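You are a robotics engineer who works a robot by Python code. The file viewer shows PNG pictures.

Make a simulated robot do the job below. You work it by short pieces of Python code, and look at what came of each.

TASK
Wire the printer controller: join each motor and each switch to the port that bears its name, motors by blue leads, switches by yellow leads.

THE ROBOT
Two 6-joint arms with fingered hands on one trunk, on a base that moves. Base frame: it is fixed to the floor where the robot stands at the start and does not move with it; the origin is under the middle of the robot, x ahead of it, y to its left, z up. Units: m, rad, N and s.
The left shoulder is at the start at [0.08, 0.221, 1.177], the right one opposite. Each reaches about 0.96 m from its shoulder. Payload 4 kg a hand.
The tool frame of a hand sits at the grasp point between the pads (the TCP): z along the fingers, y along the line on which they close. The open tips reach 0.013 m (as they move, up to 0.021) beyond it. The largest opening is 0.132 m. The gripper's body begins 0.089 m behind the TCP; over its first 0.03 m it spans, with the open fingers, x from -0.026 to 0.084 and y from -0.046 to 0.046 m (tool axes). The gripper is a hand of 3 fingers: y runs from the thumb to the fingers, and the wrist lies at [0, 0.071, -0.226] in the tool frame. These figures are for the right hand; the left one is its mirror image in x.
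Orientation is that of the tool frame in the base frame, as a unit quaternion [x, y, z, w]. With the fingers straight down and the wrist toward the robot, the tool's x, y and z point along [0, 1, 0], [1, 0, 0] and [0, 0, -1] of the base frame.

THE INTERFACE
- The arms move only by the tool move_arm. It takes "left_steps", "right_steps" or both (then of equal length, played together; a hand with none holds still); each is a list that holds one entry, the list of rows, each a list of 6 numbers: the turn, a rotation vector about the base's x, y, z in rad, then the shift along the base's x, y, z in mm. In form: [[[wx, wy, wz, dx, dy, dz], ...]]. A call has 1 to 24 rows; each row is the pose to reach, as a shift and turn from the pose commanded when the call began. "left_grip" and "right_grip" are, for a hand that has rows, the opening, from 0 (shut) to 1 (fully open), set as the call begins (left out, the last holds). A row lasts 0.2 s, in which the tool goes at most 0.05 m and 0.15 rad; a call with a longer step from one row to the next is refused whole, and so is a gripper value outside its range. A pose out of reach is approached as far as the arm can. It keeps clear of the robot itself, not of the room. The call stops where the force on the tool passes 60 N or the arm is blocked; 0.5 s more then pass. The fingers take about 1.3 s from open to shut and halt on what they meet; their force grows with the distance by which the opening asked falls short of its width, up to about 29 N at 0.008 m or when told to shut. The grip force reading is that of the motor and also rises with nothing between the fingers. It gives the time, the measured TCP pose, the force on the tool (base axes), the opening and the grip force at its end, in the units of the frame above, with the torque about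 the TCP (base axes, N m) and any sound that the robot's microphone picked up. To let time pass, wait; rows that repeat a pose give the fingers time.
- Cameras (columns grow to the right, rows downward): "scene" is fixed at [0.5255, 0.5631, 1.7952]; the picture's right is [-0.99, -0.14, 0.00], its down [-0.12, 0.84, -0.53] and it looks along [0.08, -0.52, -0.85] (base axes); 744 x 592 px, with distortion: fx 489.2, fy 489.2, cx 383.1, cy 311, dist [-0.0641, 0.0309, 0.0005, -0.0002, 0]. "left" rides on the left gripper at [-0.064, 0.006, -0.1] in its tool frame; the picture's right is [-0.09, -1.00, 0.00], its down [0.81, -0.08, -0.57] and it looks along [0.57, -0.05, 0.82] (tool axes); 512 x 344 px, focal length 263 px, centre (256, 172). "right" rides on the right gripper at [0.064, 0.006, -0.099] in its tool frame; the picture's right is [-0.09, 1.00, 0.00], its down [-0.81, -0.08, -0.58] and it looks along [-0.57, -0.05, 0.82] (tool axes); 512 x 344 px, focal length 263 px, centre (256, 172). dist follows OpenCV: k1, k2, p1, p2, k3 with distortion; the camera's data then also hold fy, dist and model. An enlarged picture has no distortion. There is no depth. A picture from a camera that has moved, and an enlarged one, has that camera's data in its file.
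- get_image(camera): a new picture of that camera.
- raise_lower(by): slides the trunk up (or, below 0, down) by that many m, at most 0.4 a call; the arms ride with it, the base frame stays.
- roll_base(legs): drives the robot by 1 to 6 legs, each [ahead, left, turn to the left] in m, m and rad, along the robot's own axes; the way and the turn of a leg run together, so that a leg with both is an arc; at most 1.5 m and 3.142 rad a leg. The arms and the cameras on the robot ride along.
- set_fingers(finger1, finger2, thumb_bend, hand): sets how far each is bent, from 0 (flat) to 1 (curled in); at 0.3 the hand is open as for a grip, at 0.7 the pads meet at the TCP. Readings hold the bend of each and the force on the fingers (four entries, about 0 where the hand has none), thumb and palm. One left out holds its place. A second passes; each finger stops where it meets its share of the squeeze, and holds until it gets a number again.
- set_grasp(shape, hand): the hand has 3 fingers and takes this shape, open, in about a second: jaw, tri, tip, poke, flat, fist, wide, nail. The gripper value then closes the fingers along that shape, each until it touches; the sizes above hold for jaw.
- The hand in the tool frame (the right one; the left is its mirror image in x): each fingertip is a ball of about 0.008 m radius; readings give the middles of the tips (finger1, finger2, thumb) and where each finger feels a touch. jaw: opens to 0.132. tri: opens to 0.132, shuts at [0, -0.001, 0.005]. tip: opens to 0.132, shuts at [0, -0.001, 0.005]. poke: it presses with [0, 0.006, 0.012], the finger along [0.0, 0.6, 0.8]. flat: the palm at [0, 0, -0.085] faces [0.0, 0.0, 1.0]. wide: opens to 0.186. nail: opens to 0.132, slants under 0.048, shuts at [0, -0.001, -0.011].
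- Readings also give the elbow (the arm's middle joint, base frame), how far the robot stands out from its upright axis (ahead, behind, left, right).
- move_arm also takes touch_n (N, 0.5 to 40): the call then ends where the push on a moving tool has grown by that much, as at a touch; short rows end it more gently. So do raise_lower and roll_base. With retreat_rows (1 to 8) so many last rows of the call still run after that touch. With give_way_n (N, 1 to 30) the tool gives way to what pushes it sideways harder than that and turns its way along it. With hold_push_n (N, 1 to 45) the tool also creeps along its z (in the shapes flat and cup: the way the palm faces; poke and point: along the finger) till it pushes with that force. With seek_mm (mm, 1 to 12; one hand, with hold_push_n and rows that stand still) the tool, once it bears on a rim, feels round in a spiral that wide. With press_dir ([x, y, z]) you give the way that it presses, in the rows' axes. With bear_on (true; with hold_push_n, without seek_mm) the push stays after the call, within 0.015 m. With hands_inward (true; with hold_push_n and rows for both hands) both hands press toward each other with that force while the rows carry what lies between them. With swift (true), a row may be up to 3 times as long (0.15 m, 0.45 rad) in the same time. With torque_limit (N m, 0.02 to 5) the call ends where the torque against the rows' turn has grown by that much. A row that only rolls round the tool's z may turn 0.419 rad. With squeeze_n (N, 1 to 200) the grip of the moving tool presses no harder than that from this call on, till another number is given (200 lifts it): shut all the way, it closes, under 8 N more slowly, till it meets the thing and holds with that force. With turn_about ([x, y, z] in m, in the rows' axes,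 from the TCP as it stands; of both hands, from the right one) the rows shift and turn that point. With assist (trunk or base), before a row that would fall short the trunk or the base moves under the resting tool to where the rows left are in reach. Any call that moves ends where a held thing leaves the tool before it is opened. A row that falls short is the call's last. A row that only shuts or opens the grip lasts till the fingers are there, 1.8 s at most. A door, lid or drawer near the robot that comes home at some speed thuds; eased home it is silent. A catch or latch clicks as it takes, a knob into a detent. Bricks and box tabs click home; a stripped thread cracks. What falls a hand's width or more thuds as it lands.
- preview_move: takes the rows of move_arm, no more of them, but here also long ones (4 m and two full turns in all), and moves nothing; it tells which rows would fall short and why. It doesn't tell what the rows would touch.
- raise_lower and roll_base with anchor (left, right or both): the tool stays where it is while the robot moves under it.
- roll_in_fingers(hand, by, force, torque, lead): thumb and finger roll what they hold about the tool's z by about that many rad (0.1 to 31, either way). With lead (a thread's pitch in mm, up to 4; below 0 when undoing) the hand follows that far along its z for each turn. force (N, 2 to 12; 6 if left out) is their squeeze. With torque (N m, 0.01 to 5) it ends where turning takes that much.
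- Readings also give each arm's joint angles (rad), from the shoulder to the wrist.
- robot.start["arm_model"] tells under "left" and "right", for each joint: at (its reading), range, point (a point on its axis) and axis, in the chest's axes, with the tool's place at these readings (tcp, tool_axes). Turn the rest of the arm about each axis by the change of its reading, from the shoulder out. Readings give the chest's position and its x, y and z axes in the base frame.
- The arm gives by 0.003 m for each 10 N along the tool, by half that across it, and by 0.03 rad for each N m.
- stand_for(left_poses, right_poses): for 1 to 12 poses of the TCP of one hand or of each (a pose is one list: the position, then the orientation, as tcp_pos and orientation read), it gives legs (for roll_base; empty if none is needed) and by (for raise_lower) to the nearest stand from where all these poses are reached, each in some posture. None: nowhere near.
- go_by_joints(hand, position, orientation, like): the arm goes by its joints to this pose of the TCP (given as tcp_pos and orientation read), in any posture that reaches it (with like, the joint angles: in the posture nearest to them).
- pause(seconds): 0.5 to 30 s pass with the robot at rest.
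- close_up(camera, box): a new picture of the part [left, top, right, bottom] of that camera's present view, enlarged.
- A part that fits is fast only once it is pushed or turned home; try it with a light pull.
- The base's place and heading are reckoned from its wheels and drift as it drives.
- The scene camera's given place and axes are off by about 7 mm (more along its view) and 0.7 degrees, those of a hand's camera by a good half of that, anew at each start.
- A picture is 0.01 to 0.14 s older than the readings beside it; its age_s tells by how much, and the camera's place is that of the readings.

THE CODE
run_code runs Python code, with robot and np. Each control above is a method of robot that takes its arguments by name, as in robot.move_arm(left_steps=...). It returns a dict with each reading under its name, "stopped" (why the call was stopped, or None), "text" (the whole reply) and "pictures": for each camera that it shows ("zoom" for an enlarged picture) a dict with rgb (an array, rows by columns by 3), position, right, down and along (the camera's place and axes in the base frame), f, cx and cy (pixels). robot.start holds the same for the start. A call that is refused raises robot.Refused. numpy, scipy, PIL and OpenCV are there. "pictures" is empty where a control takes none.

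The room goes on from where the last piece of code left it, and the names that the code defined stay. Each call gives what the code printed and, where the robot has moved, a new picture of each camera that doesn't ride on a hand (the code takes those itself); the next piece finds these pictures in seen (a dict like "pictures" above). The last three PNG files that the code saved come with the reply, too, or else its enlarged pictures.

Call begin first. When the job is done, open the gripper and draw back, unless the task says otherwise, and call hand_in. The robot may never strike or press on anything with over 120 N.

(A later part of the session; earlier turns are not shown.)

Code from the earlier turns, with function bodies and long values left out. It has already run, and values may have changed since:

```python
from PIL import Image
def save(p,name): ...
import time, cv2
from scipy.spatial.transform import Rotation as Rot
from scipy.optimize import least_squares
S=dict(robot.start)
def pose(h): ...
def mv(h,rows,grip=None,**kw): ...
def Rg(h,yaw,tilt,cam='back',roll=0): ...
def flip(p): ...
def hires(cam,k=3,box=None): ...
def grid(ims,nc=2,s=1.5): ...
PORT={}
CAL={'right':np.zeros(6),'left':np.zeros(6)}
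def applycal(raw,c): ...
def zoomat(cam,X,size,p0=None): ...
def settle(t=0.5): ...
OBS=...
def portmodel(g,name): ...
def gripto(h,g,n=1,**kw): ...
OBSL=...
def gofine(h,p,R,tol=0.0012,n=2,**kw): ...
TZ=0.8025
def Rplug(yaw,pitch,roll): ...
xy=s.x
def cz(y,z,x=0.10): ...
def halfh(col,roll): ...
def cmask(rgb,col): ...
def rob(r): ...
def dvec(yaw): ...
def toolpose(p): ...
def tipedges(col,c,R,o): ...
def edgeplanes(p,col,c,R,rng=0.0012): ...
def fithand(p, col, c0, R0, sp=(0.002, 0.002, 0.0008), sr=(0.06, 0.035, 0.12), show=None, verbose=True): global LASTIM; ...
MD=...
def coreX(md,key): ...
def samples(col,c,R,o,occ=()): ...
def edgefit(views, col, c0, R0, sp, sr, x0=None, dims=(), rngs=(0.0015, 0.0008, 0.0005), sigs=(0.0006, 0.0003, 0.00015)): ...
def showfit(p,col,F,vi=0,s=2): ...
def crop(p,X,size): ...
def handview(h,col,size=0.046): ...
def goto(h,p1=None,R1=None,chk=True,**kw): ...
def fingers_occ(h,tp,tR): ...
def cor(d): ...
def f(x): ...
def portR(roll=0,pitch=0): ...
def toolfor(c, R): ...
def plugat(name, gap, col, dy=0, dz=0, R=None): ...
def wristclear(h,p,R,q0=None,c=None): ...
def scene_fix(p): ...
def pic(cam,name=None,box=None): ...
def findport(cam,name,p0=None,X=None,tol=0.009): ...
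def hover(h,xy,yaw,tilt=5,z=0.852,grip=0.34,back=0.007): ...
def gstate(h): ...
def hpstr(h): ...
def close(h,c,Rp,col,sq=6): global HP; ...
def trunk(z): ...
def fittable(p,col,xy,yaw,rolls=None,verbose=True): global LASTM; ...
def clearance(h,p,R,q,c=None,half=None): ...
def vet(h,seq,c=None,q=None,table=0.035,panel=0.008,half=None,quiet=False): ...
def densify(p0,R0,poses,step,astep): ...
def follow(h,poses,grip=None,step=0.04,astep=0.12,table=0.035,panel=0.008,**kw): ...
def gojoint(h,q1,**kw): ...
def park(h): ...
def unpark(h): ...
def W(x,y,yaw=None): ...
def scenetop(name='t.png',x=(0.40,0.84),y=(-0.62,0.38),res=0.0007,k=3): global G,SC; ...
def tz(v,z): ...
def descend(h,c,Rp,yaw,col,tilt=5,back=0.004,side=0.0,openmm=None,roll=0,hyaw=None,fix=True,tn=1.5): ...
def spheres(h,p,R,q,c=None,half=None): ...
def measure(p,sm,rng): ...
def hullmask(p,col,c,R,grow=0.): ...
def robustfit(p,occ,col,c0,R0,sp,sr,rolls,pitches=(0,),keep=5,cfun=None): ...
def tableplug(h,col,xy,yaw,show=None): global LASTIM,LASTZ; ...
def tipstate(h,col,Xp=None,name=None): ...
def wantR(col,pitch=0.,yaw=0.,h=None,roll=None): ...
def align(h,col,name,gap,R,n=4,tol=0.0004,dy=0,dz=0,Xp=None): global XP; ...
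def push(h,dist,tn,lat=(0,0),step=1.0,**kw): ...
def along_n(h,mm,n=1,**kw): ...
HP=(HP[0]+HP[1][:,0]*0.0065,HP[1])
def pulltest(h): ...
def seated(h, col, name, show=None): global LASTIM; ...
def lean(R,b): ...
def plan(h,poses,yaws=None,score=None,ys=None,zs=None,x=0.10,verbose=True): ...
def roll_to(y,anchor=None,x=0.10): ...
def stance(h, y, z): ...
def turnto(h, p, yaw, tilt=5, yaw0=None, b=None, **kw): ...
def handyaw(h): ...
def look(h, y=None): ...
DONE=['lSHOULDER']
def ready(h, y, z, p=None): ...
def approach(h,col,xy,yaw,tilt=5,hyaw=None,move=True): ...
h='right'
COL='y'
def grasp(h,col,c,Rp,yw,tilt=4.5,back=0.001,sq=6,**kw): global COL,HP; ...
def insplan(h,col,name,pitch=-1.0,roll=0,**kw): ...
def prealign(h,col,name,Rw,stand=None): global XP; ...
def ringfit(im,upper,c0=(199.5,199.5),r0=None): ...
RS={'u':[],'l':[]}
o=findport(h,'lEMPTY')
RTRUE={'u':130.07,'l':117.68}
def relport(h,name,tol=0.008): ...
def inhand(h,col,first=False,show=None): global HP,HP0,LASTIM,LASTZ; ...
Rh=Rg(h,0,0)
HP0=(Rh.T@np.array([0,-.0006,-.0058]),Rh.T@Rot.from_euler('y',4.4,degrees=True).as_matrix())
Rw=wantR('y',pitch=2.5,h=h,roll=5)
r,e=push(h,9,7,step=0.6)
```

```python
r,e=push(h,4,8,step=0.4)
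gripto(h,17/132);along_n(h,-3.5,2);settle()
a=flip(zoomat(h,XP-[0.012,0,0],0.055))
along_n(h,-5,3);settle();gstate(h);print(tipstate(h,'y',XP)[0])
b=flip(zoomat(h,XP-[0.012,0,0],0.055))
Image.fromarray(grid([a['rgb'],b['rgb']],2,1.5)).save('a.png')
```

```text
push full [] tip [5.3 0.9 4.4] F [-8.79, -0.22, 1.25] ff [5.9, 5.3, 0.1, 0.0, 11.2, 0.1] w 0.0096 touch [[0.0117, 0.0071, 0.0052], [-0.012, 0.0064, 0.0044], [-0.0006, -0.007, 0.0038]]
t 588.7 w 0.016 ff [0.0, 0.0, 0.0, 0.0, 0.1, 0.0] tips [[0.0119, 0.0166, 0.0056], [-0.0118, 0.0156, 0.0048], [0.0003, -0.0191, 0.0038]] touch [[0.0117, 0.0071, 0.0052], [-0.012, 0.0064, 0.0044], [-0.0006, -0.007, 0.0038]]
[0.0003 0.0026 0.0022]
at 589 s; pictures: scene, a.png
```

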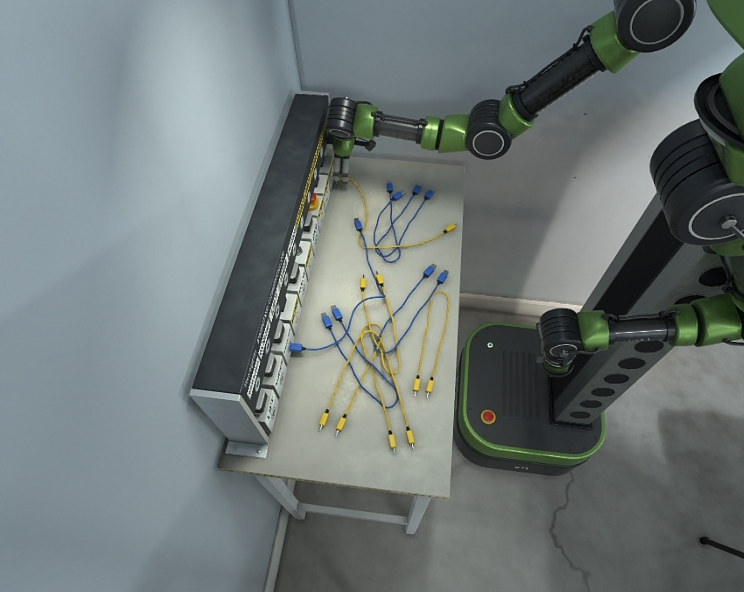

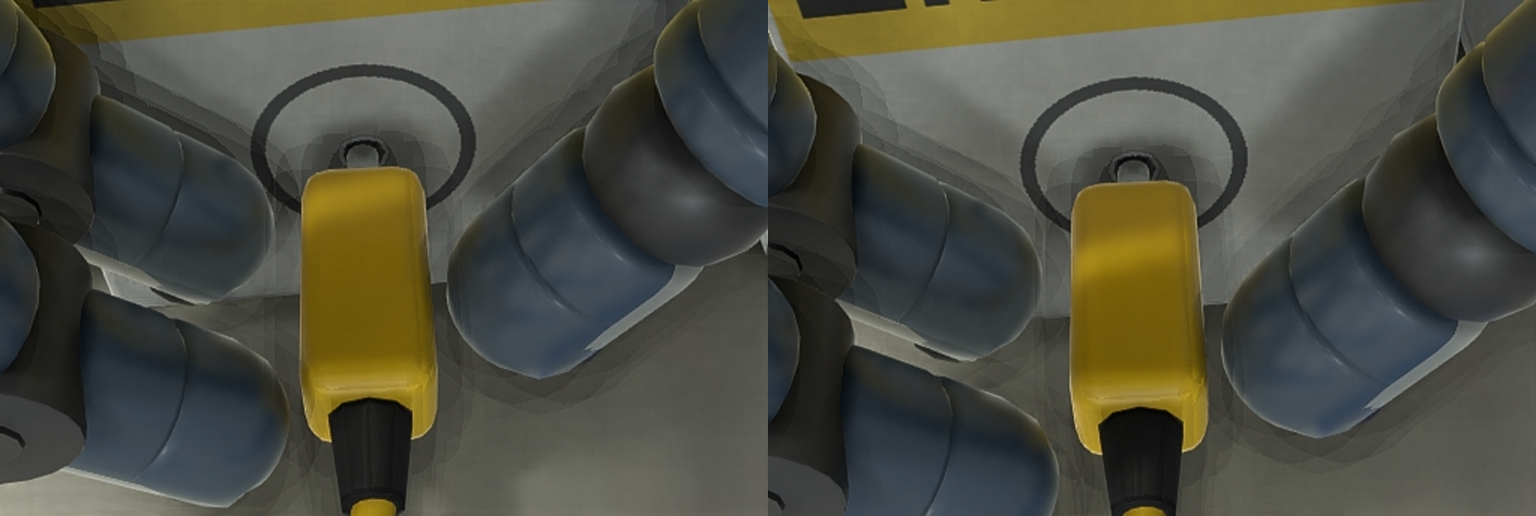

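```python
def place_rel(h,col,depth,back,dz=-0.002,n=2):
    # put the TCP 'back' behind the middle of a plug that sits 'depth' deep in socket XP
    for i in range(n):
        tp,tR=toolpose(pic(h));R0=portR()
        c=XP+R0@[depth-MD[col]['t'],0,dz];off=HP[0].copy();s=1 if h=='right' else -1;off[0]=-s*back;off[2]=0.0055
        d=c-tR@off-tp
        if np.linalg.norm(d)<0.0009:break
        mv(h,[[0,0,0]+list(d*500),[0,0,0]+list(d*1000)]);settle()
    return off
off=place_rel(h,'y',0.006,0.0072)
a=flip(zoomat(h,XP-[0.012,0,0],0.055))
gripto(h,0.0,squeeze_n=10);settle();gstate(h);HP=(off,HP[1])
b=flip(zoomat(h,XP-[0.012,0,0],0.055))
r,e=push(h,13,13,step=0.6)
c_=flip(zoomat(h,XP-[0.012,0,0],0.055))
Image.fromarray(grid([a['rgb'],b['rgb'],c_['rgb']],3,1)).save('a.png')
```

```text
t 592.6 w 0.0066 ff [3.8, 6.0, 0.0, 0.0, 9.8, 0.0] tips [[0.0115, 0.0105, 0.005], [-0.0116, 0.0133, 0.0049], [-0.0002, -0.0125, 0.0037]] touch [[0.0105, 0.005, 0.0038], [-0.0105, 0.0066, 0.0055], [-0.001, -0.0056, 0.0043]]
push stop [] tip [ 9.4 -0.6 -1.6] F [-5.02, 0.86, 0.79] ff [4.9, 6.6, 0.0, 0.0, 10.2, 0.0] w 0.0066 touch [[0.0101, 0.006, 0.004], [-0.0115, 0.0069, 0.0054], [0.0004, -0.0048, 0.0038]]
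at 598 s; pictures: scene, a.png
```

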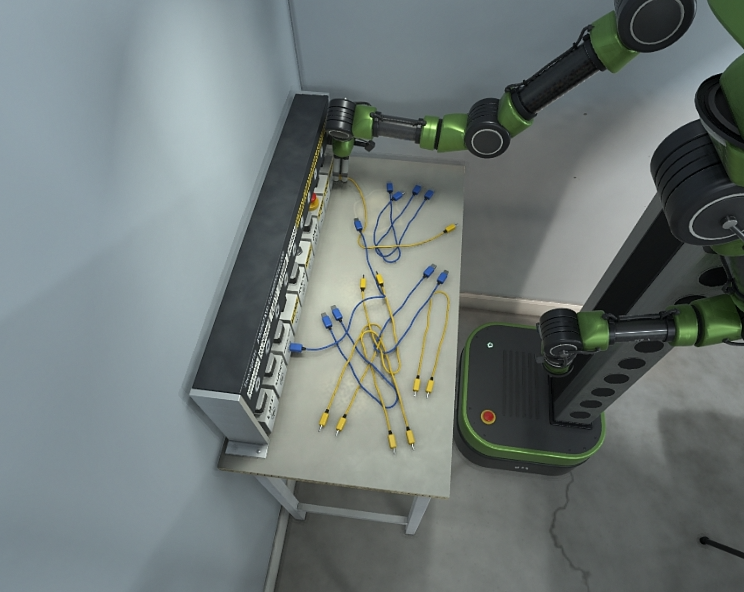

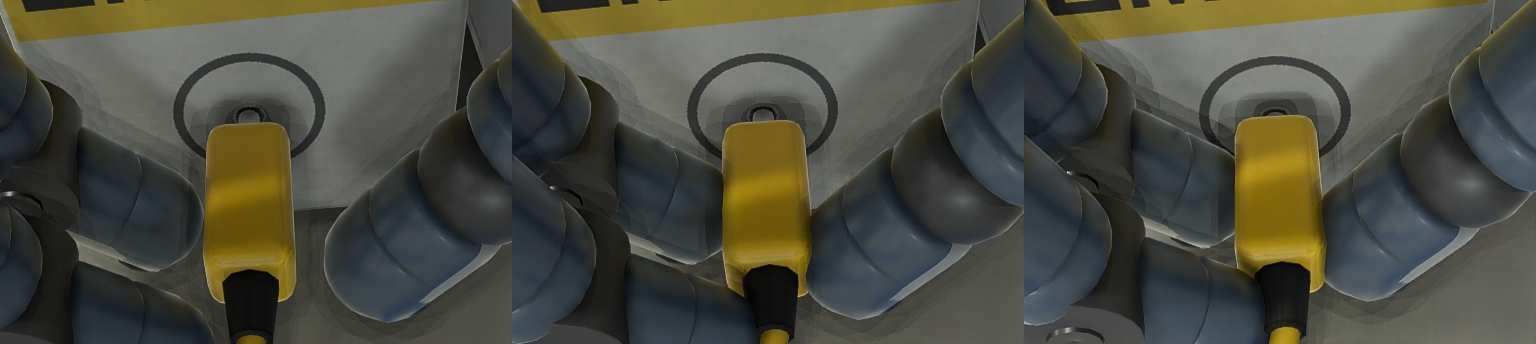

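```python
gripto(h,0.0,squeeze_n=16)
r,e=push(h,8,14,step=0.5)
save(flip(zoomat(h,XP-[0.012,0,0],0.055)),'a.png')
```

```text
push full ['heard: snap'] tip [16.  -1.3 -1.1] F [-11.15, 0.77, 1.63] ff [8.5, 9.6, 0.0, 0.0, 15.4, 0.1] w 0.0059 touch [[0.0099, 0.0066, 0.0047], [-0.011, 0.0081, 0.0061], [0.0005, -0.0054, 0.0038]]
at 602 s; pictures: scene, a.png
```

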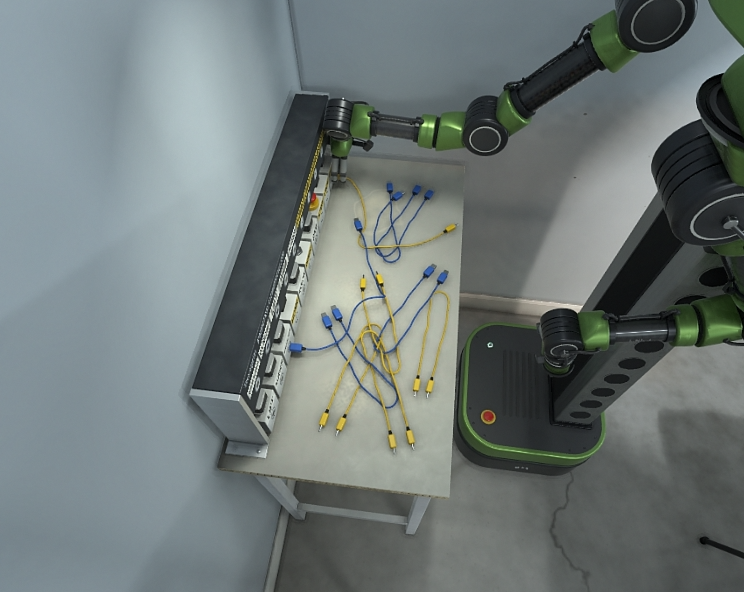

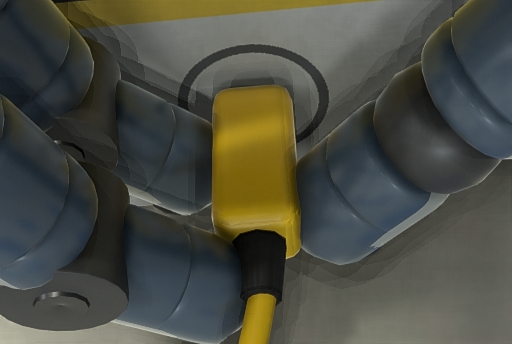

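```python
def pulltest(h):
    out=[];n=portR()[:,0];f=np.array(S[h+'_mean force'])@n
    for i in range(9):
        along_n(h,-max(0.7,min(2.5,-f*0.3)));settle();f=np.array(S[h+'_mean force'])@n;out.append(round(float(f),1))
        if f>1.2:break
    print('pull',out);return out[-1]>1.2
def letgo(h,col,name):
    gripto(h,(28 if col=='b' else 24)/132);settle();tp,tR=pose(h)
    goto(h,tp-tR[:,2]*0.032-portR()[:,0]*0.008,tR,step=0.008,quiet=True);settle();seated(h,col,name)
    if name not in DONE:DONE.append(name)
    tp,tR=pose(h);follow(h,[(tp+[-0.04,0,0.04],Rot.from_euler('y',-8,degrees=True).as_matrix()@tR)],table=0.02,panel=0.0,step=0.015)
    gripto(h,0.36,squeeze_n=6)
pulltest(h);letgo(h,'y','lEMPTY');Image.fromarray(LASTIM).save('b.png')
follow(h,[([0.62,-0.40,1.0],Rg(h,0,20))]);park(h);scenetop('a.png')
```

```text
pull [-6.5, -3.5, -1.1, -0.3, 2.7]
at 623 s; pictures: scene, b.png, a.png
```

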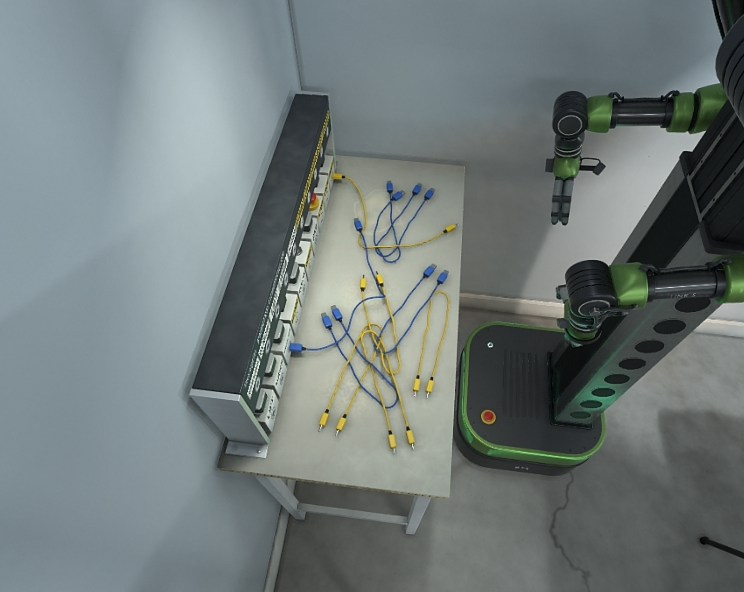

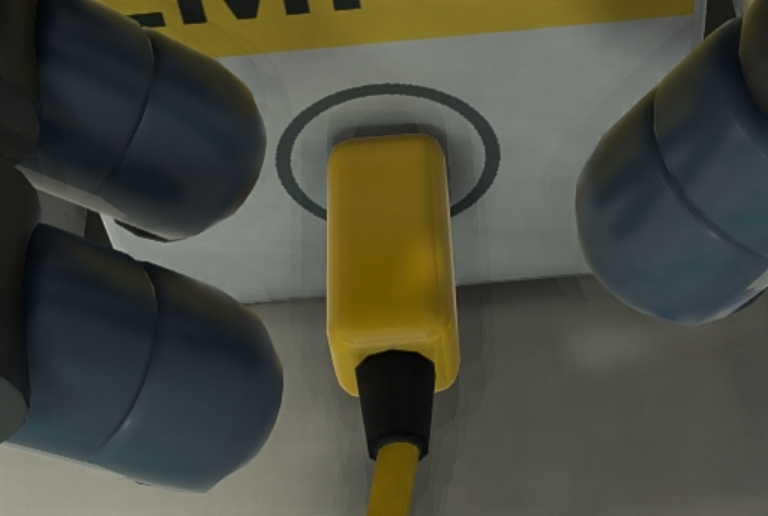

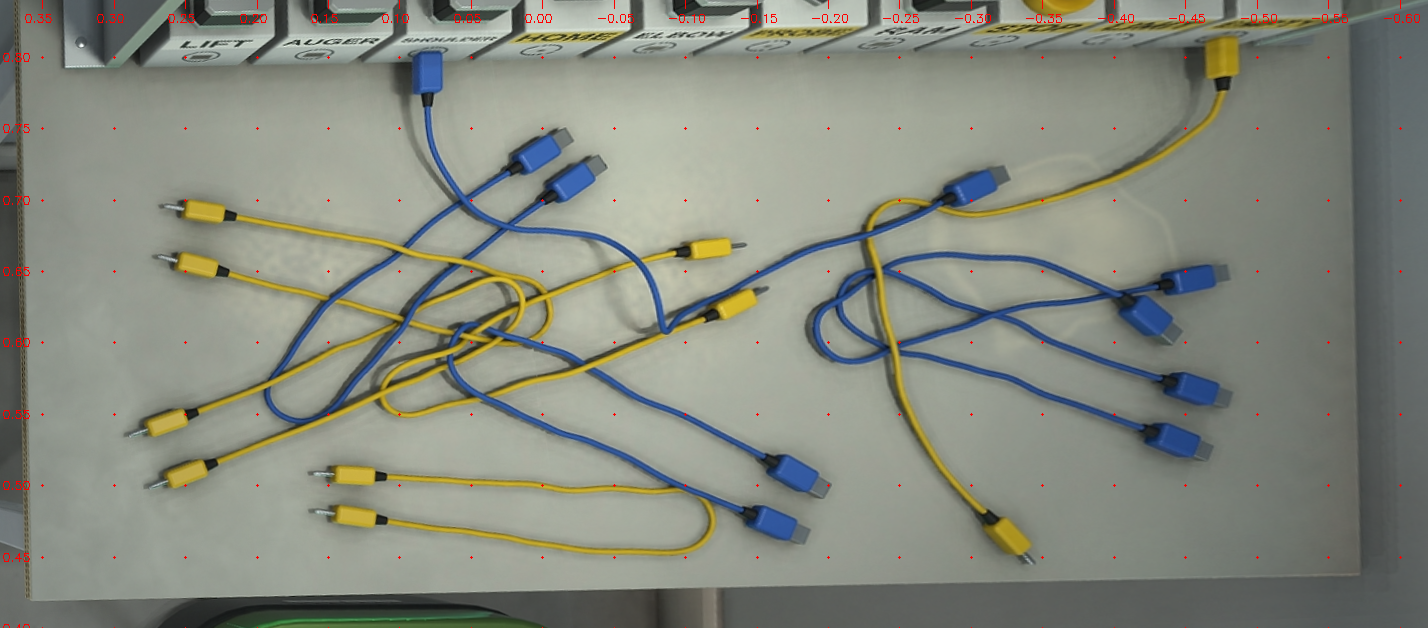

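```python
h='left'
c,Rp,yw=approach(h,'b',(0.708,-0.303),-65)
Image.fromarray(grid([flip(hires(h,2,[64,43,448,301]))['rgb'],LASTIM],2,1)).save('a.png')
```

```text
stance y -0.17 z 1.42 margin 0.35 [-0.69  0.61  0.    1.03 -0.61 -1.29 -1.92]
loc 9 ports; d [-0.0004  0.0001 -0.0019  0.0002  0.0011  0.0004  0.0006] med res mm 0.015
table fit q 0.74 out 0.000 [ 0.7055 -0.3054  0.809 ] yaw,pitch(down),roll [-65.6   1.3  -3. ]
at 639 s; pictures: scene, a.png
```

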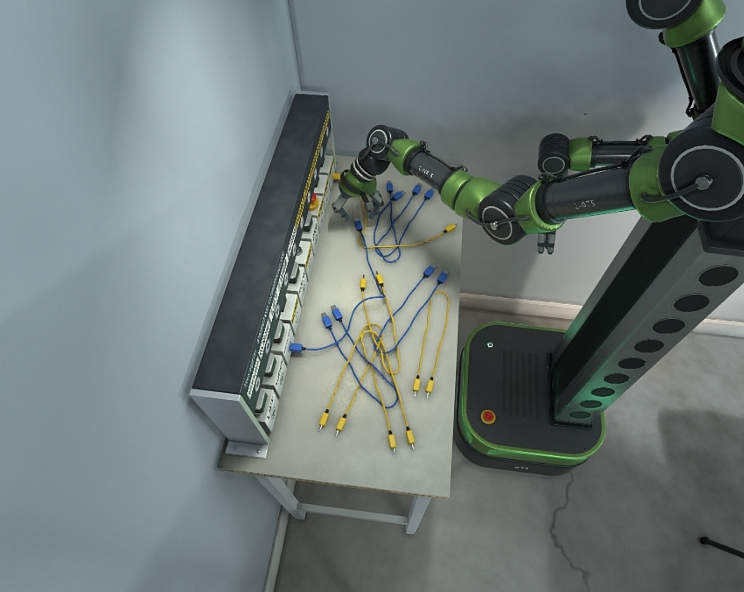

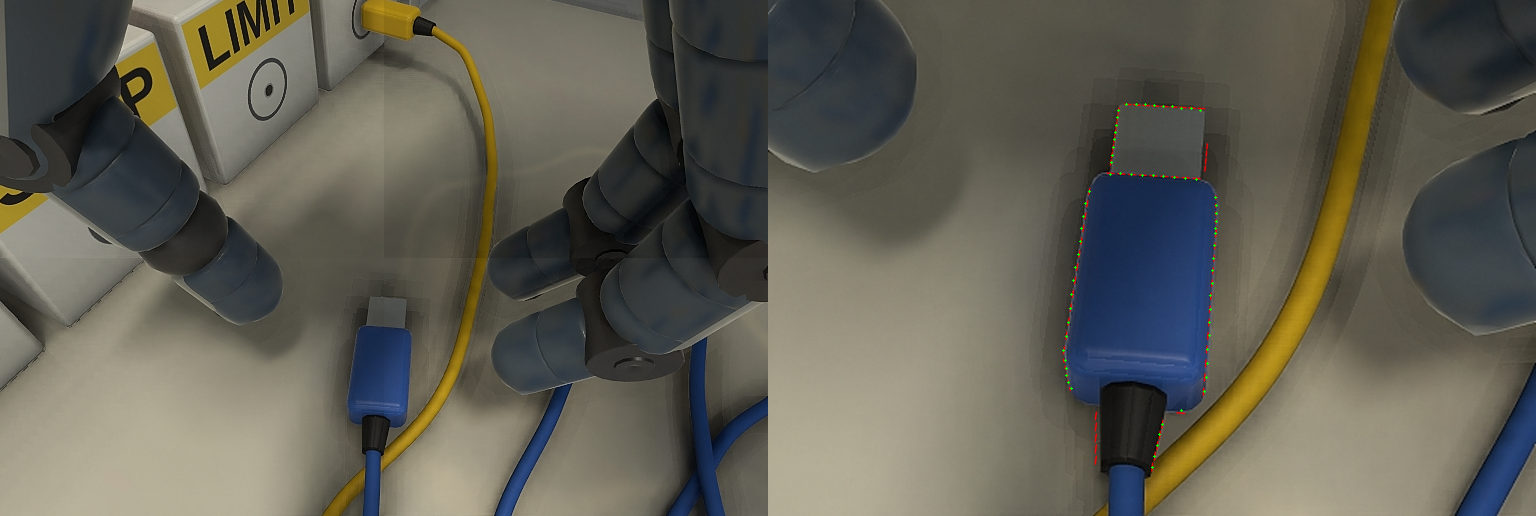

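```python
TOUCHZ={'left':0.0148,'right':0.0127}
def nudge(h,col,c,yw,dist,lift=0.005,openmm=30,back=0.003):
    # straddle the plug just above cable height and carry it sideways; dist>0 is to the plug's left
    R=Rg(h,yw,3);gripto(h,openmm/132);p=np.r_[c[:2],TZ+TOUCHZ[h]+lift]-back*dvec(yw)
    follow(h,[(p+[0,0,0.022],R)],table=0.01,panel=0.002);gofine(h,p+[0,0,0.008],R,step=0.01)
    r=goto(h,p,R,step=0.003,touch_n=3,quiet=True)
    d=dvec(yw+90)*(dist+np.sign(dist)*(openmm/1000-MD[col]['W'])/2);vet(h,[(p+d,R)],table=-1,panel=0.002)
    r=goto(h,pose(h)[0]+d,R,step=0.003,touch_n=4,quiet=True)
    goto(h,pose(h)[0]-d*0.2,R,step=0.003,quiet=True)
    goto(h,np.r_[(c+dvec(yw+90)*dist-0.003*dvec(yw))[:2],0.855],Rg(h,yw,5),step=0.008,quiet=True);gripto(h,0.36);settle()
    return tableplug(h,col,c+dvec(yw+90)*dist,yw)
c,Rp,yw=nudge(h,'b',c,yw,0.02)
Image.fromarray(grid([flip(hires(h,2,[64,43,448,301]))['rgb'],LASTIM],2,1)).save('a.png')
```

```text
table fit q 0.73 out 0.000 [ 0.7215 -0.3023  0.8088] yaw,pitch(down),roll [-60.3   1.4   0.8]
at 651 s; pictures: scene, a.png
```

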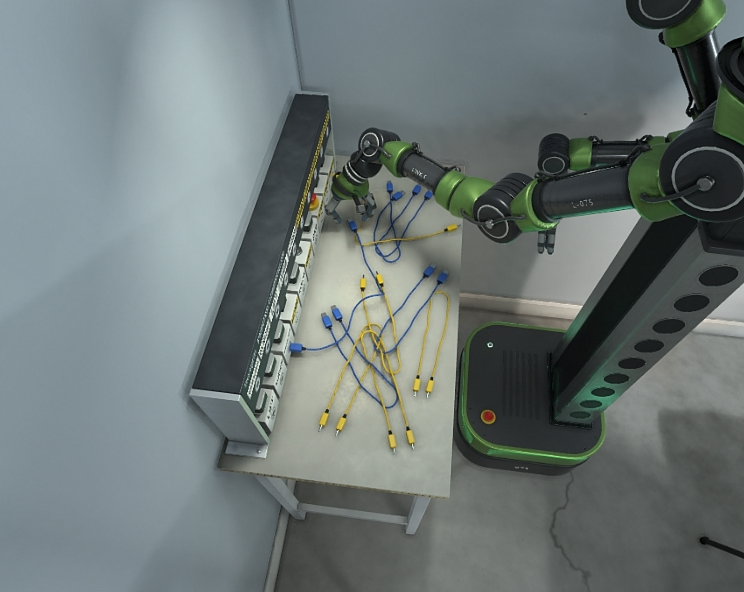

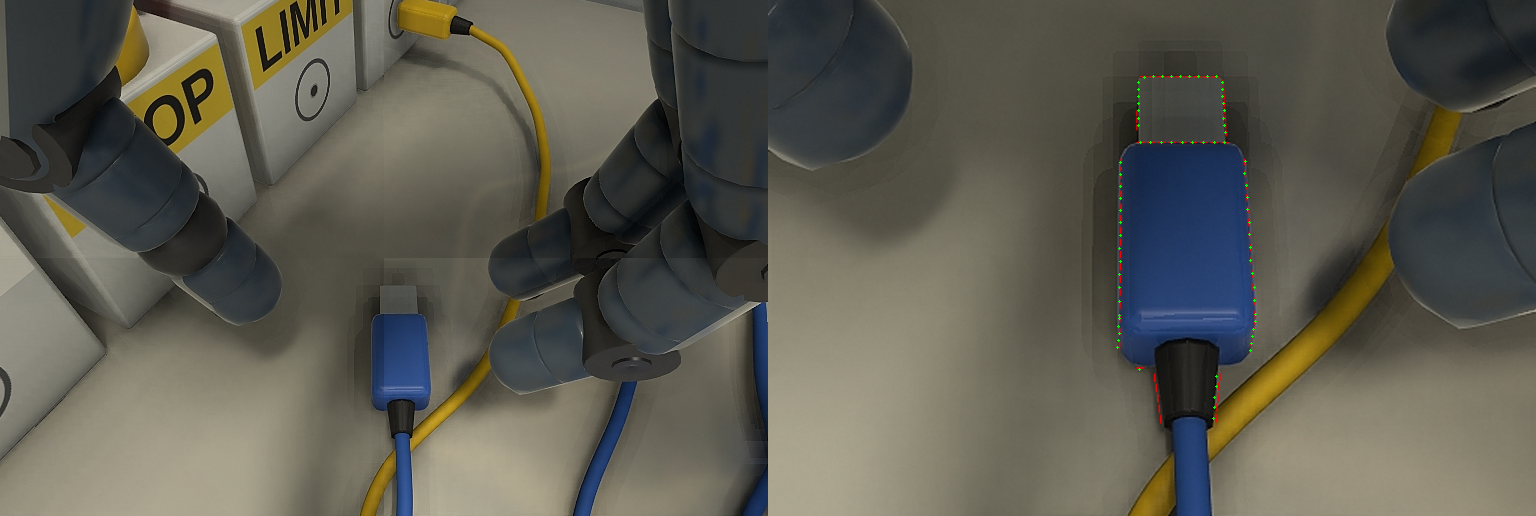

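```python
def descend(h,c,Rp,yaw,col,tilt=5,back=0.004,side=0.0,openmm=None,roll=0,hyaw=None,fix=True,tn=2.5,slide=0.0):
    R=Rg(h,yaw if hyaw is None else hyaw,tilt,roll=roll)
    fin=c-back*dvec(yaw)+side*R[:,1];fin[2]=TZ+0.0315+0.02*abs(np.sin(np.radians(roll)))
    fin[:2]+=(-R[:,2]*0.007)[:2]-(-Rg(h,yaw,tilt)[:,2]*0.007)[:2]
    tgt=fin+slide*dvec(yaw)
    g=(openmm or (26 if col=='b' else 23))/132
    p0,R0=pose(h)
    follow(h,[(np.r_[tgt[:2],max(p0[2],TZ+0.045)],R)],grip=g,table=0.015,panel=0.002)
    low=tgt.copy();low[2]=TZ+0.014;vet(h,[(low,R)],table=-1,panel=0.001)
    gofine(h,tgt,R,tol=0.0007,n=2,step=0.01)
    goto(h,np.r_[tgt[:2],tgt[2]-0.008],R,step=0.004,quiet=True,touch_n=3.5);settle()
    e=(tgt-pose(h)[0])*1000
    r=mv(h,[[0,0,0,e[0]*min(1,k/2),e[1]*min(1,k/2),-1.2*k] for k in range(1,16)],touch_n=tn);settle()
    if slide:
        print('landed z-TZ %.1f'%((pose(h)[0][2]-TZ)*1000))
        e=(fin-pose(h)[0])*1000;n=int(np.hypot(*e[:2])/2)+1
        mv(h,[[0,0,0,0,0,0.8]]+[[0,0,0,e[0]*k/n,e[1]*k/n,0.8] for k in range(1,n+1)],touch_n=5);settle()
        r=mv(h,[[0,0,0,0,0,-.7*k] for k in range(1,7)],touch_n=tn);settle()
    e=(fin-pose(h)[0])*1000
    if fix and np.hypot(*e[:2])>1.3:
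        mv(h,[[0,0,0,0,0,1.5],[0,0,0,e[0],e[1],1.5],[0,0,0,e[0],e[1],1.5]]);r=mv(h,[[0,0,0,0,0,-.8*k] for k in range(1,7)],touch_n=tn);settle();e=(fin-pose(h)[0])*1000
    print('down: err',e[:2].round(1),'z-TZ %.1f'%((pose(h)[0][2]-TZ)*1000),'F',S[h+'_mean force'],S[h+'_finger forces'],'touched' if r['stopped'] else 'NO TOUCH')
def grasp(h,col,c,Rp,yw,tilt=4.5,back=0.003,sq=6,**kw):
    global HP,COL
    COL=col
    gripto(h,kw.get('openmm',26 if col=='b' else 23)/132)
    descend(h,c,Rp,yw,col,tilt=tilt,back=back,**kw)
    a=flip(zoomat(h,c,0.06))
    if pose(h)[0][2]-TZ>TOUCHZ[h]+0.0035+0.015*abs(np.sin(np.radians(kw.get('roll',0)))): save(a,'a.png');raise RuntimeError('stopped high')
    gripto(h,0.0,squeeze_n=sq);settle()
    tp,tR=pose(h);cl=tR.T@(c-tp);cl[1]=0;e=Rot.from_matrix(Rp).as_euler('ZYX')
    if col=='y': e[2]=(e[2]+np.pi/4)%(np.pi/2)-np.pi/4
    HP=(cl,tR.T@Rplug(np.radians(handyaw(h)),0,(e[2]+np.radians(kw.get('roll',0)))*.5))
    mv(h,[[0,0,0,0,0,3*k] for k in range(1,7)]);settle();gstate(h)
    inhand(h,col,first=True)
    Image.fromarray(grid([cv2.resize(a['rgb'],None,fx=1.5,fy=1.5),LASTIM],2,1)).save('a.png')
grasp(h,'b',c,Rp,yw,slide=0.02,openmm=25,back=0.001)
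```

```text
Traceback (most recent call last):
  File "code89", line 38, in <module>
    grasp(h,'b',c,Rp,yw,slide=0.02,openmm=25,back=0.001)
    ~~~~~^^^^^^^^^^^^^^^^^^^^^^^^^^^^^^^^^^^^^^^^^^^^^^^
  File "code89", line 28, in grasp
    descend(h,c,Rp,yw,col,tilt=tilt,back=back,**kw)
    ~~~~~~~^^^^^^^^^^^^^^^^^^^^^^^^^^^^^^^^^^^^^^^^
  File "code89", line 10, in descend
    low=tgt.copy();low[2]=TZ+0.014;vet(h,[(low,R)],table=-1,panel=0.001)
                                   ~~~^^^^^^^^^^^^^^^^^^^^^^^^^^^^^^^^^^
  File "code61", line 23, in vet
    if e>0.003 or np.abs(q1-q).max()>0.7: raise RuntimeError('unreachable %s %s e=%.4f q=%s'%(h,p.round(3),e,q1.round(2)))
                                          ^^^^^^^^^^^^^^^^^^^^^^^^^^^^^^^^^^^^^^^^^^^^^^^^^^^^^^^^^^^^^^^^^^^^^^^^^^^^^^^^
RuntimeError: unreachable left [ 0.731 -0.319  0.816] e=0.0099 q=[-0.69  1.02  0.    0.03 -0.84 -0.86 -1.4 ]
at 654 s; pictures: scene
```

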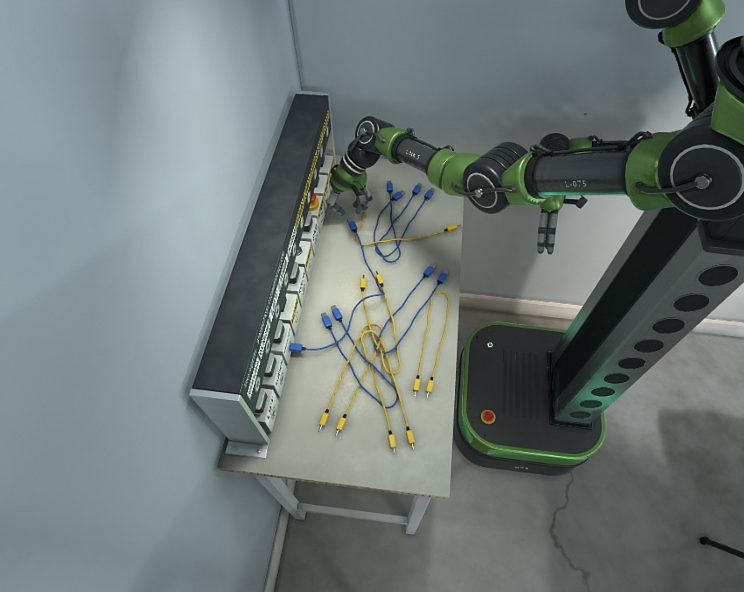

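```python
stance(h,S['robot x, y, heading'][1],1.35)
follow(h,[(np.r_[c[:2],0.855],Rg(h,yw,5))],table=0.02,panel=0.003,grip=0.36);settle()
c,Rp,yw=tableplug(h,'b',c,yw)
grasp(h,'b',c,Rp,yw,slide=0.02,openmm=25,back=0.001)
```

```text
table fit q 0.75 out 0.000 [ 0.7195 -0.3019  0.8088] yaw,pitch(down),roll [-60.    1.2  -0.1]
landed z-TZ 13.2
down: err [-1.2 -0.4] z-TZ 13.7 F [0.22, 0.34, 0.41] [0.0, 0.0, 0.0, 0.1, 0.1, 0.0] touched
t 679.8 w 0.0106 ff [3.7, 3.4, 0.0, 0.0, 6.9, 0.0] tips [[-0.0119, 0.0139, 0.006], [0.0126, 0.0144, 0.0063], [-0.0003, -0.0131, 0.0048]] touch [[-0.0112, 0.008, 0.0052], [0.0082, 0.0103, 0.0061], [-0.0009, -0.006, 0.0039]]
q 0.72 out 0.015 in hand: fwd,left,up [-9.5 -1.1 -7. ] yaw -6.7 pitch(down) 6.7 roll 1.1
at 680 s; pictures: scene, a.png
```

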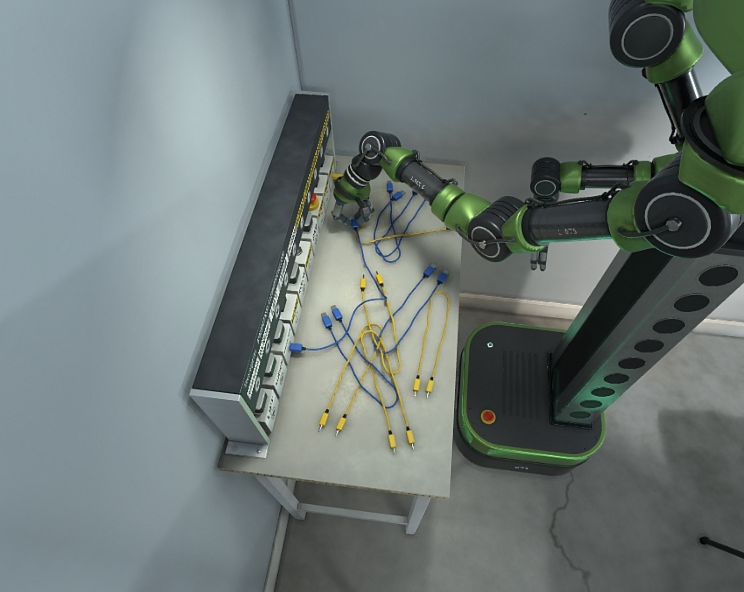

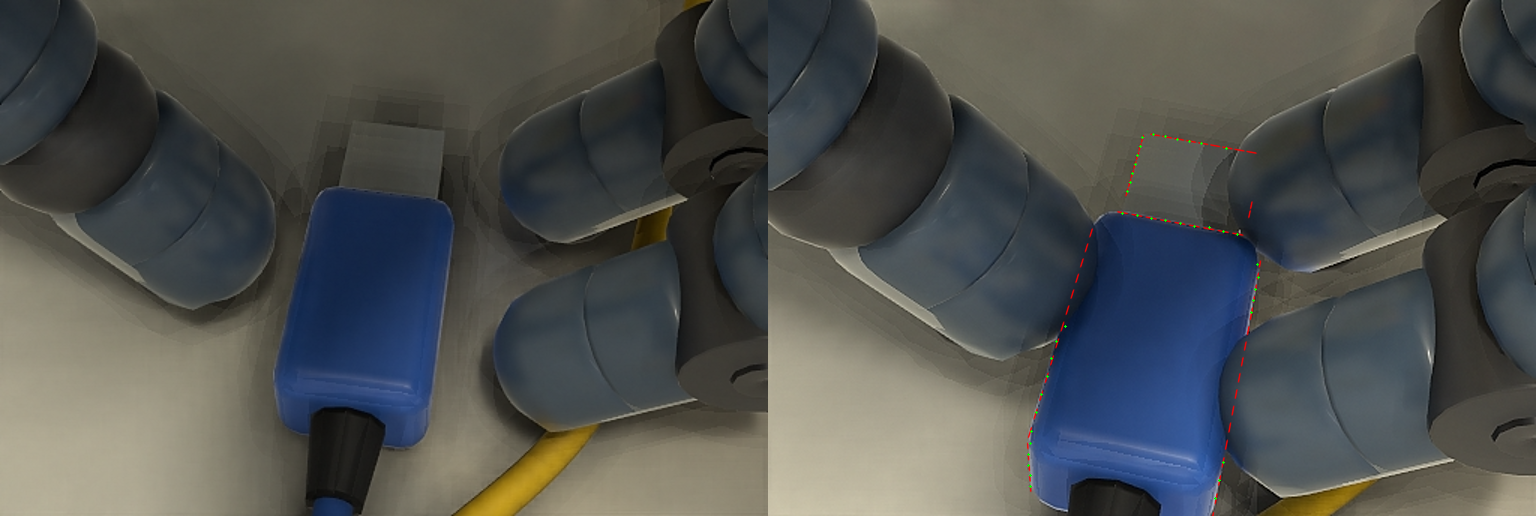

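```python
def putdown(h,xy,yaw,roll=0,col=None):
    # lay the held plug level with its middle at xy
    Rp=Rplug(np.radians(yaw),0,np.radians(roll));col=col or COL
    if col=='y': Rp=Rplug(np.radians(yaw),0,Rot.from_matrix(Rg(h,0,0)@HP[1]).as_euler('ZYX')[2])
    p,R=toolfor(np.r_[xy[:2],TZ+0.0065],Rp)
    follow(h,[(p+[0,0,0.035],R)],table=0.02,panel=0.003,step=0.015,astep=0.08);follow(h,[(p+[0,0,0.009],R)],table=0.002,panel=0.003,step=0.008)
    settle();r=mv(h,[[0,0,0,0,0,-1.*k] for k in range(1,15)],touch_n=2.5)
    mv(h,[[0,0,0,0,0,0.7]]);gripto(h,(23 if col=='b' else 19)/132);settle();gripto(h,30/132)
    tp,tR=pose(h);goto(h,np.r_[tp[:2],0.857],Rg(h,yaw,5),step=0.008,quiet=True);gripto(h,0.36);settle()
    return tableplug(h,col,np.r_[xy[:2],0],yaw)
follow(h,[([0.72,-0.27,0.87],pose(h)[1])],table=0.01,step=0.012)
c,Rp,yw=putdown(h,[0.735,-0.215],-62)
Image.fromarray(grid([flip(hires(h,2,[64,43,448,301]))['rgb'],LASTIM],2,1)).save('a.png')
```

```text
table fit q 0.81 out 0.000 [ 0.7256 -0.2228  0.8097] yaw,pitch(down),roll [-66.3   1.4  90.8]
at 693 s; pictures: scene, a.png
```

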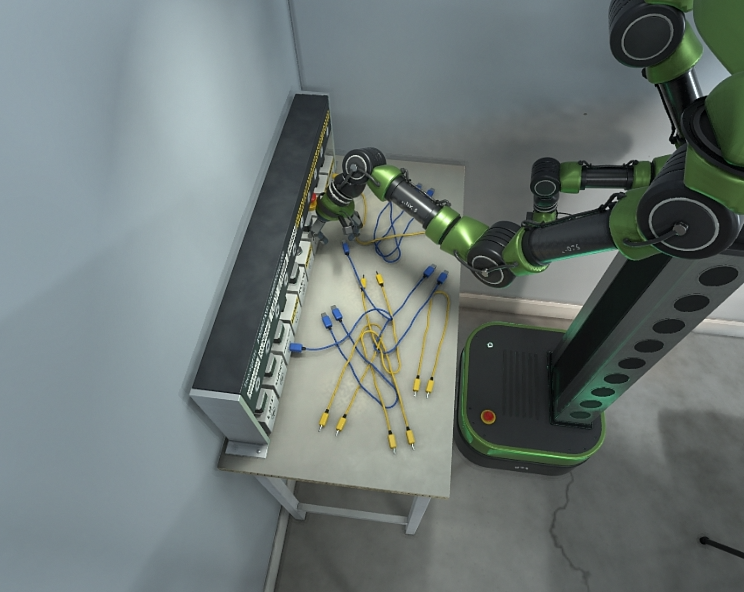

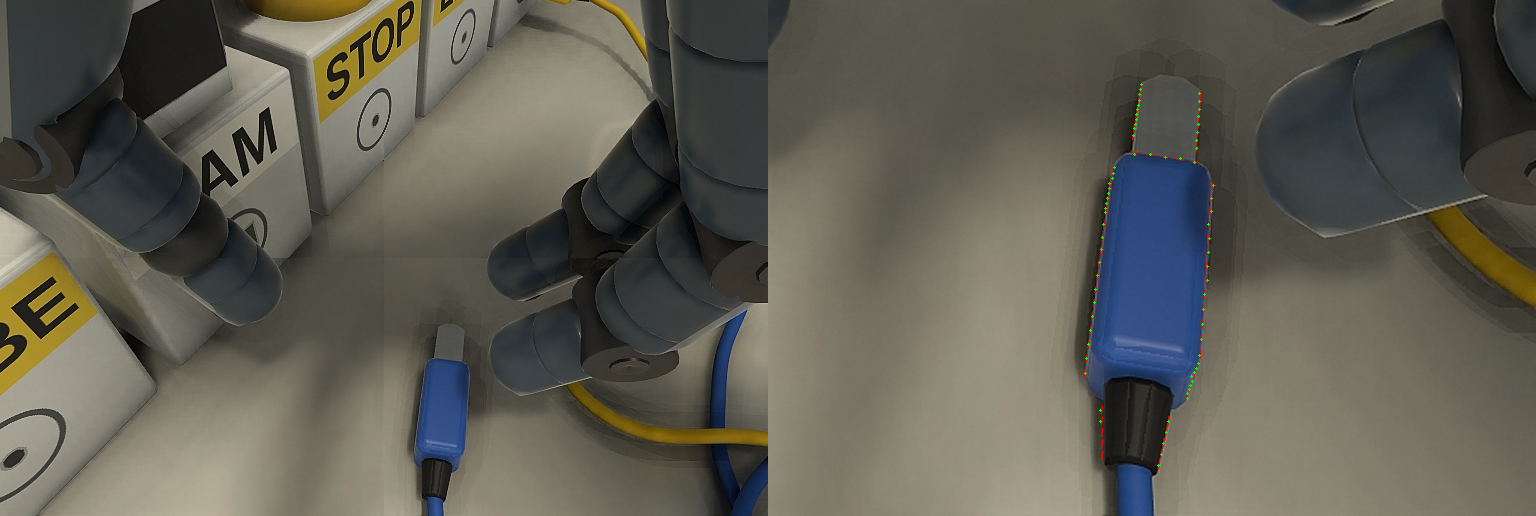

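```python
def grasp_side(h,c,yw,back=0.001,tilt=3,**kw):
    # blue plug standing on its narrow side: grip only for carrying
    global HP,COL;COL='b'
    gripto(h,23/132);descend(h,c,None,yw,'b',tilt=tilt,back=back,openmm=23,**kw)
    gripto(h,0.0,squeeze_n=6);settle();tp,tR=pose(h);cl=tR.T@(c-tp);cl[1]=0;HP=(cl,tR.T@Rplug(np.radians(yw),0,0))
    mv(h,[[0,0,0,0,0,3*k] for k in range(1,7)]);settle();gstate(h)
grasp_side(h,c,yw)
follow(h,[([0.70,-0.19,0.92],Rg(h,-55,8)),([0.68,-0.15,0.97],Rg(h,-30,15))],table=0.01,step=0.015)
trunk(1.56);gstate(h)
a=pic('scene')['rgb'][100:480,220:520]
roll_to(0.15);gstate(h)
b=pic('scene')['rgb'][100:480,220:520]
Image.fromarray(grid([a,b],2,1.5)).save('a.png');print(pose(h)[0],plan(h,[(np.array([0.58,0.31,0.815]),Rg(h,125,4))],125))
```

```text
down: err [1.1 1.5] z-TZ 13.8 F [-0.26, 0.26, 0.3] [0.2, 0.0, 0.0, 0.0, 0.0, 0.0] touched
t 710.0 w 0.0068 ff [2.9, 3.5, 0.0, 0.0, 6.5, 0.0] tips [[-0.0119, 0.0135, 0.0044], [0.0115, 0.0128, 0.0057], [-0.0001, -0.0132, 0.0035]] touch [[-0.0116, 0.0072, 0.0051], [0.0113, 0.0067, 0.006], [-0.0002, -0.0058, 0.0043]]
t 716.0 w 0.0073 ff [2.7, 4.1, 0.0, 0.0, 6.9, 0.1] tips [[-0.0125, 0.0123, 0.0066], [0.012, 0.013, 0.0052], [-0.0001, -0.0132, 0.0035]] touch [[-0.0114, 0.0071, 0.0063], [0.0109, 0.0065, 0.0049], [-0.0002, -0.0057, 0.0043]]
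t 719.2 w 0.008 ff [3.2, 4.1, 0.0, 0.0, 7.0, 0.1] tips [[-0.0121, 0.0124, 0.0041], [0.0121, 0.0125, 0.0045], [-0.0001, -0.0132, 0.0035]] touch [[-0.0119, 0.0071, 0.0046], [0.0111, 0.0066, 0.005], [0.0, -0.0081, 0.0042]]
stance y 0.15 z 1.56 margin 0.31 [-0.06  0.41  0.    0.68  0.37 -1.7   0.63]
[0.6762 0.1545 1.1769] (np.float64(0.1454), np.float64(1.5588))
at 719 s; pictures: scene, a.png
```

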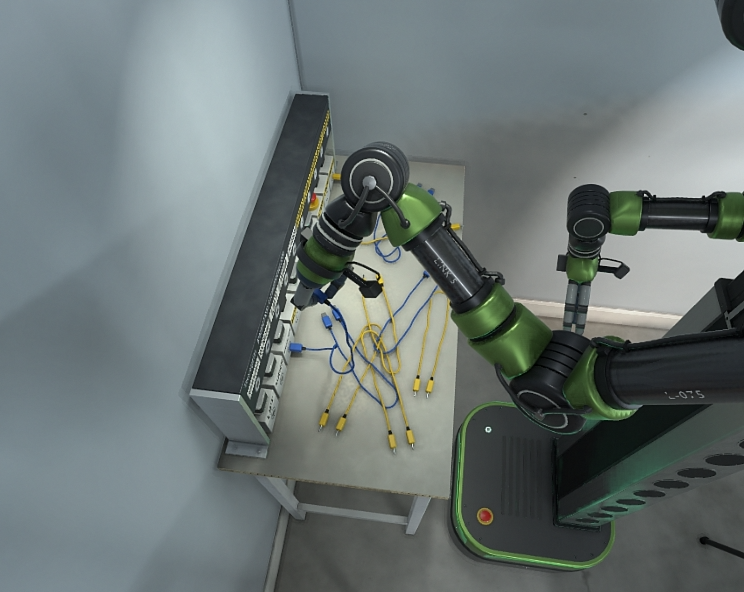

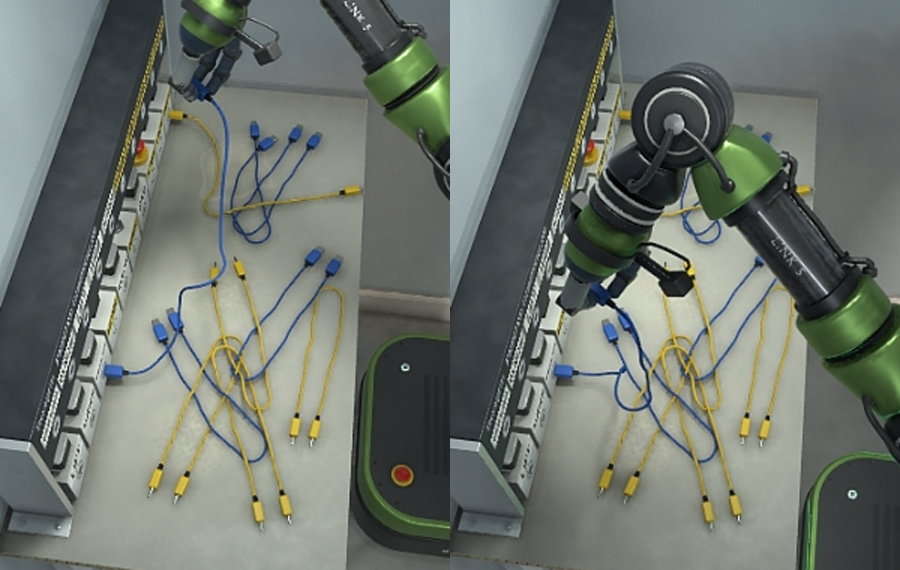

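```python
turnto(h,[0.58,0.27,1.02],120,5,step=0.02,astep=0.1);settle();gstate(h)
a=pic('scene')['rgb'][200:520,220:520]
xy,_=W(0.59,0.318,0)
c,Rp,yw=putdown(h,xy,122)
b=pic('scene')['rgb'][200:520,220:520]
Image.fromarray(grid([cv2.resize(a,None,fx=1.6,fy=1.6),LASTIM],2,1)).save('b.png')
turnto(h,[0.55,0.33,1.02],0,20);park(h);scenetop('a.png')
```

```text
Traceback (most recent call last):
  File "code93", line 2, in <module>
    turnto(h,[0.58,0.27,1.02],120,5,step=0.02,astep=0.1);settle();gstate(h)
    ~~~~~~^^^^^^^^^^^^^^^^^^^^^^^^^^^^^^^^^^^^^^^^^^^^^^
  File "code76", line 55, in turnto
    raise err
  File "code76", line 52, in turnto
    _,mm,_=vet(h,densify(p0,R0,ps,0.04,0.12),table=kw.get('table',.035),panel=kw.get('panel',.008))
           ~~~^^^^^^^^^^^^^^^^^^^^^^^^^^^^^^^^^^^^^^^^^^^^^^^^^^^^^^^^^^^^^^^^^^^^^^^^^^^^^^^^^^^^^
  File "code61", line 23, in vet
    if e>0.003 or np.abs(q1-q).max()>0.7: raise RuntimeError('unreachable %s %s e=%.4f q=%s'%(h,p.round(3),e,q1.round(2)))
                                          ^^^^^^^^^^^^^^^^^^^^^^^^^^^^^^^^^^^^^^^^^^^^^^^^^^^^^^^^^^^^^^^^^^^^^^^^^^^^^^^^
RuntimeError: unreachable left [0.628 0.212 1.098] e=0.0096 q=[-0.52  0.08  0.    1.94 -0.54 -2.01 -0.35]
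at 719 s; pictures: none, as the robot has not moved
```

```python
def turnto(h,p,yaw,tilt=5,yaw0=None,b=None,endlean=0,**kw):
    p0,R0=pose(h)
    if yaw0 is None: yaw0=handyaw(h)
    n=int(abs(yaw-yaw0)/15)+3;E=R0@Rg(h,yaw0,0).T;w0=Rot.from_matrix(E).as_rotvec();w1=Rot.from_matrix(lean(Rg(h,yaw,tilt),endlean)@Rg(h,yaw,0).T).as_rotvec();err=None
    for b in ((0,12,24,36) if b is None else (b,)):
        ps=[(p0+(np.array(p)-p0)*k/n,lean(Rot.from_rotvec(w0+(w1-w0)*k/n).as_matrix()@Rg(h,yaw0+(yaw-yaw0)*k/n,0),b*min(1,1.8*np.sin(np.pi*k/n)))) for k in range(1,n+1)]
        try:
            _,mm,_=vet(h,densify(p0,R0,ps,0.04,0.12),table=kw.get('table',.035),panel=kw.get('panel',.008))
            if mm<0.04 and b<36:continue
        except RuntimeError as e: err=e;continue
        return follow(h,ps,**kw)
    raise err
turnto(h,[0.59,0.27,1.0],120,5,endlean=20,step=0.02,astep=0.1);settle();gstate(h)
a=pic('scene')['rgb'][200:520,220:520]
xy,_=W(0.59,0.318,0)
c,Rp,yw=putdown(h,xy,122)
Image.fromarray(grid([cv2.resize(a,None,fx=1.6,fy=1.6),LASTIM],2,1)).save('b.png')
turnto(h,[0.55,0.33,1.02],0,20);park(h);scenetop('a.png')
```

```text
Traceback (most recent call last):
  File "code94", line 14, in <module>
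    turnto(h,[0.59,0.27,1.0],120,5,endlean=20,step=0.02,astep=0.1);settle();gstate(h)
    ~~~~~~^^^^^^^^^^^^^^^^^^^^^^^^^^^^^^^^^^^^^^^^^^^^^^^^^^^^^^^^
  File "code94", line 13, in turnto
    raise err
  File "code94", line 9, in turnto
    _,mm,_=vet(h,densify(p0,R0,ps,0.04,0.12),table=kw.get('table',.035),panel=kw.get('panel',.008))
           ~~~^^^^^^^^^^^^^^^^^^^^^^^^^^^^^^^^^^^^^^^^^^^^^^^^^^^^^^^^^^^^^^^^^^^^^^^^^^^^^^^^^^^^^
  File "code61", line 23, in vet
    if e>0.003 or np.abs(q1-q).max()>0.7: raise RuntimeError('unreachable %s %s e=%.4f q=%s'%(h,p.round(3),e,q1.round(2)))
                                          ^^^^^^^^^^^^^^^^^^^^^^^^^^^^^^^^^^^^^^^^^^^^^^^^^^^^^^^^^^^^^^^^^^^^^^^^^^^^^^^^
RuntimeError: unreachable left [0.59 0.27 1.  ] e=0.0143 q=[-0.18  0.08  0.    1.73  0.36 -2.01  0.82]
at 719 s; pictures: none, as the robot has not moved
```

```python
turnto(h,[0.60,0.27,0.96],120,0,endlean=28,step=0.02,astep=0.1);settle();gstate(h)
a=pic('scene')['rgb'][200:520,220:520]
follow(h,[([0.59,0.30,0.88],lean(Rg(h,122,2),12))],step=0.015)
xy,_=W(0.59,0.318,0)
c,Rp,yw=putdown(h,xy,122)
Image.fromarray(grid([cv2.resize(a,None,fx=1.6,fy=1.6),LASTIM],2,1)).save('b.png')
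def leave(h):
    tp,tR=pose(h);y=handyaw(h)
    follow(h,[([tp[0]-0.01,tp[1],max(tp[2],0.895)],lean(tR,10))],table=0.02,panel=0.002)
    sy=S['robot x, y, heading'][1]+(.22 if h=='left' else -.22)
    turnto(h,[0.60,np.clip(0.5*(tp[1]+sy),-0.4,0.4),max(0.97,S['chest position'][2]-0.53)],0,22);park(h)
leave(h);scenetop('a.png')
```

```text
t 728.5 w 0.008 ff [3.2, 3.8, 0.1, 0.1, 7.1, 0.0] tips [[-0.0121, 0.0124, 0.0041], [0.0121, 0.0125, 0.0045], [-0.0001, -0.0132, 0.0035]] touch [[-0.0115, 0.007, 0.0048], [0.0123, 0.0061, 0.0054], [-0.0001, -0.0058, 0.004]]
table fit q 0.82 out 0.000 [0.5767 0.3069 0.8088] yaw,pitch(down),roll [123.3   3.2  -1.1]
at 755 s; pictures: scene, b.png, a.png
```

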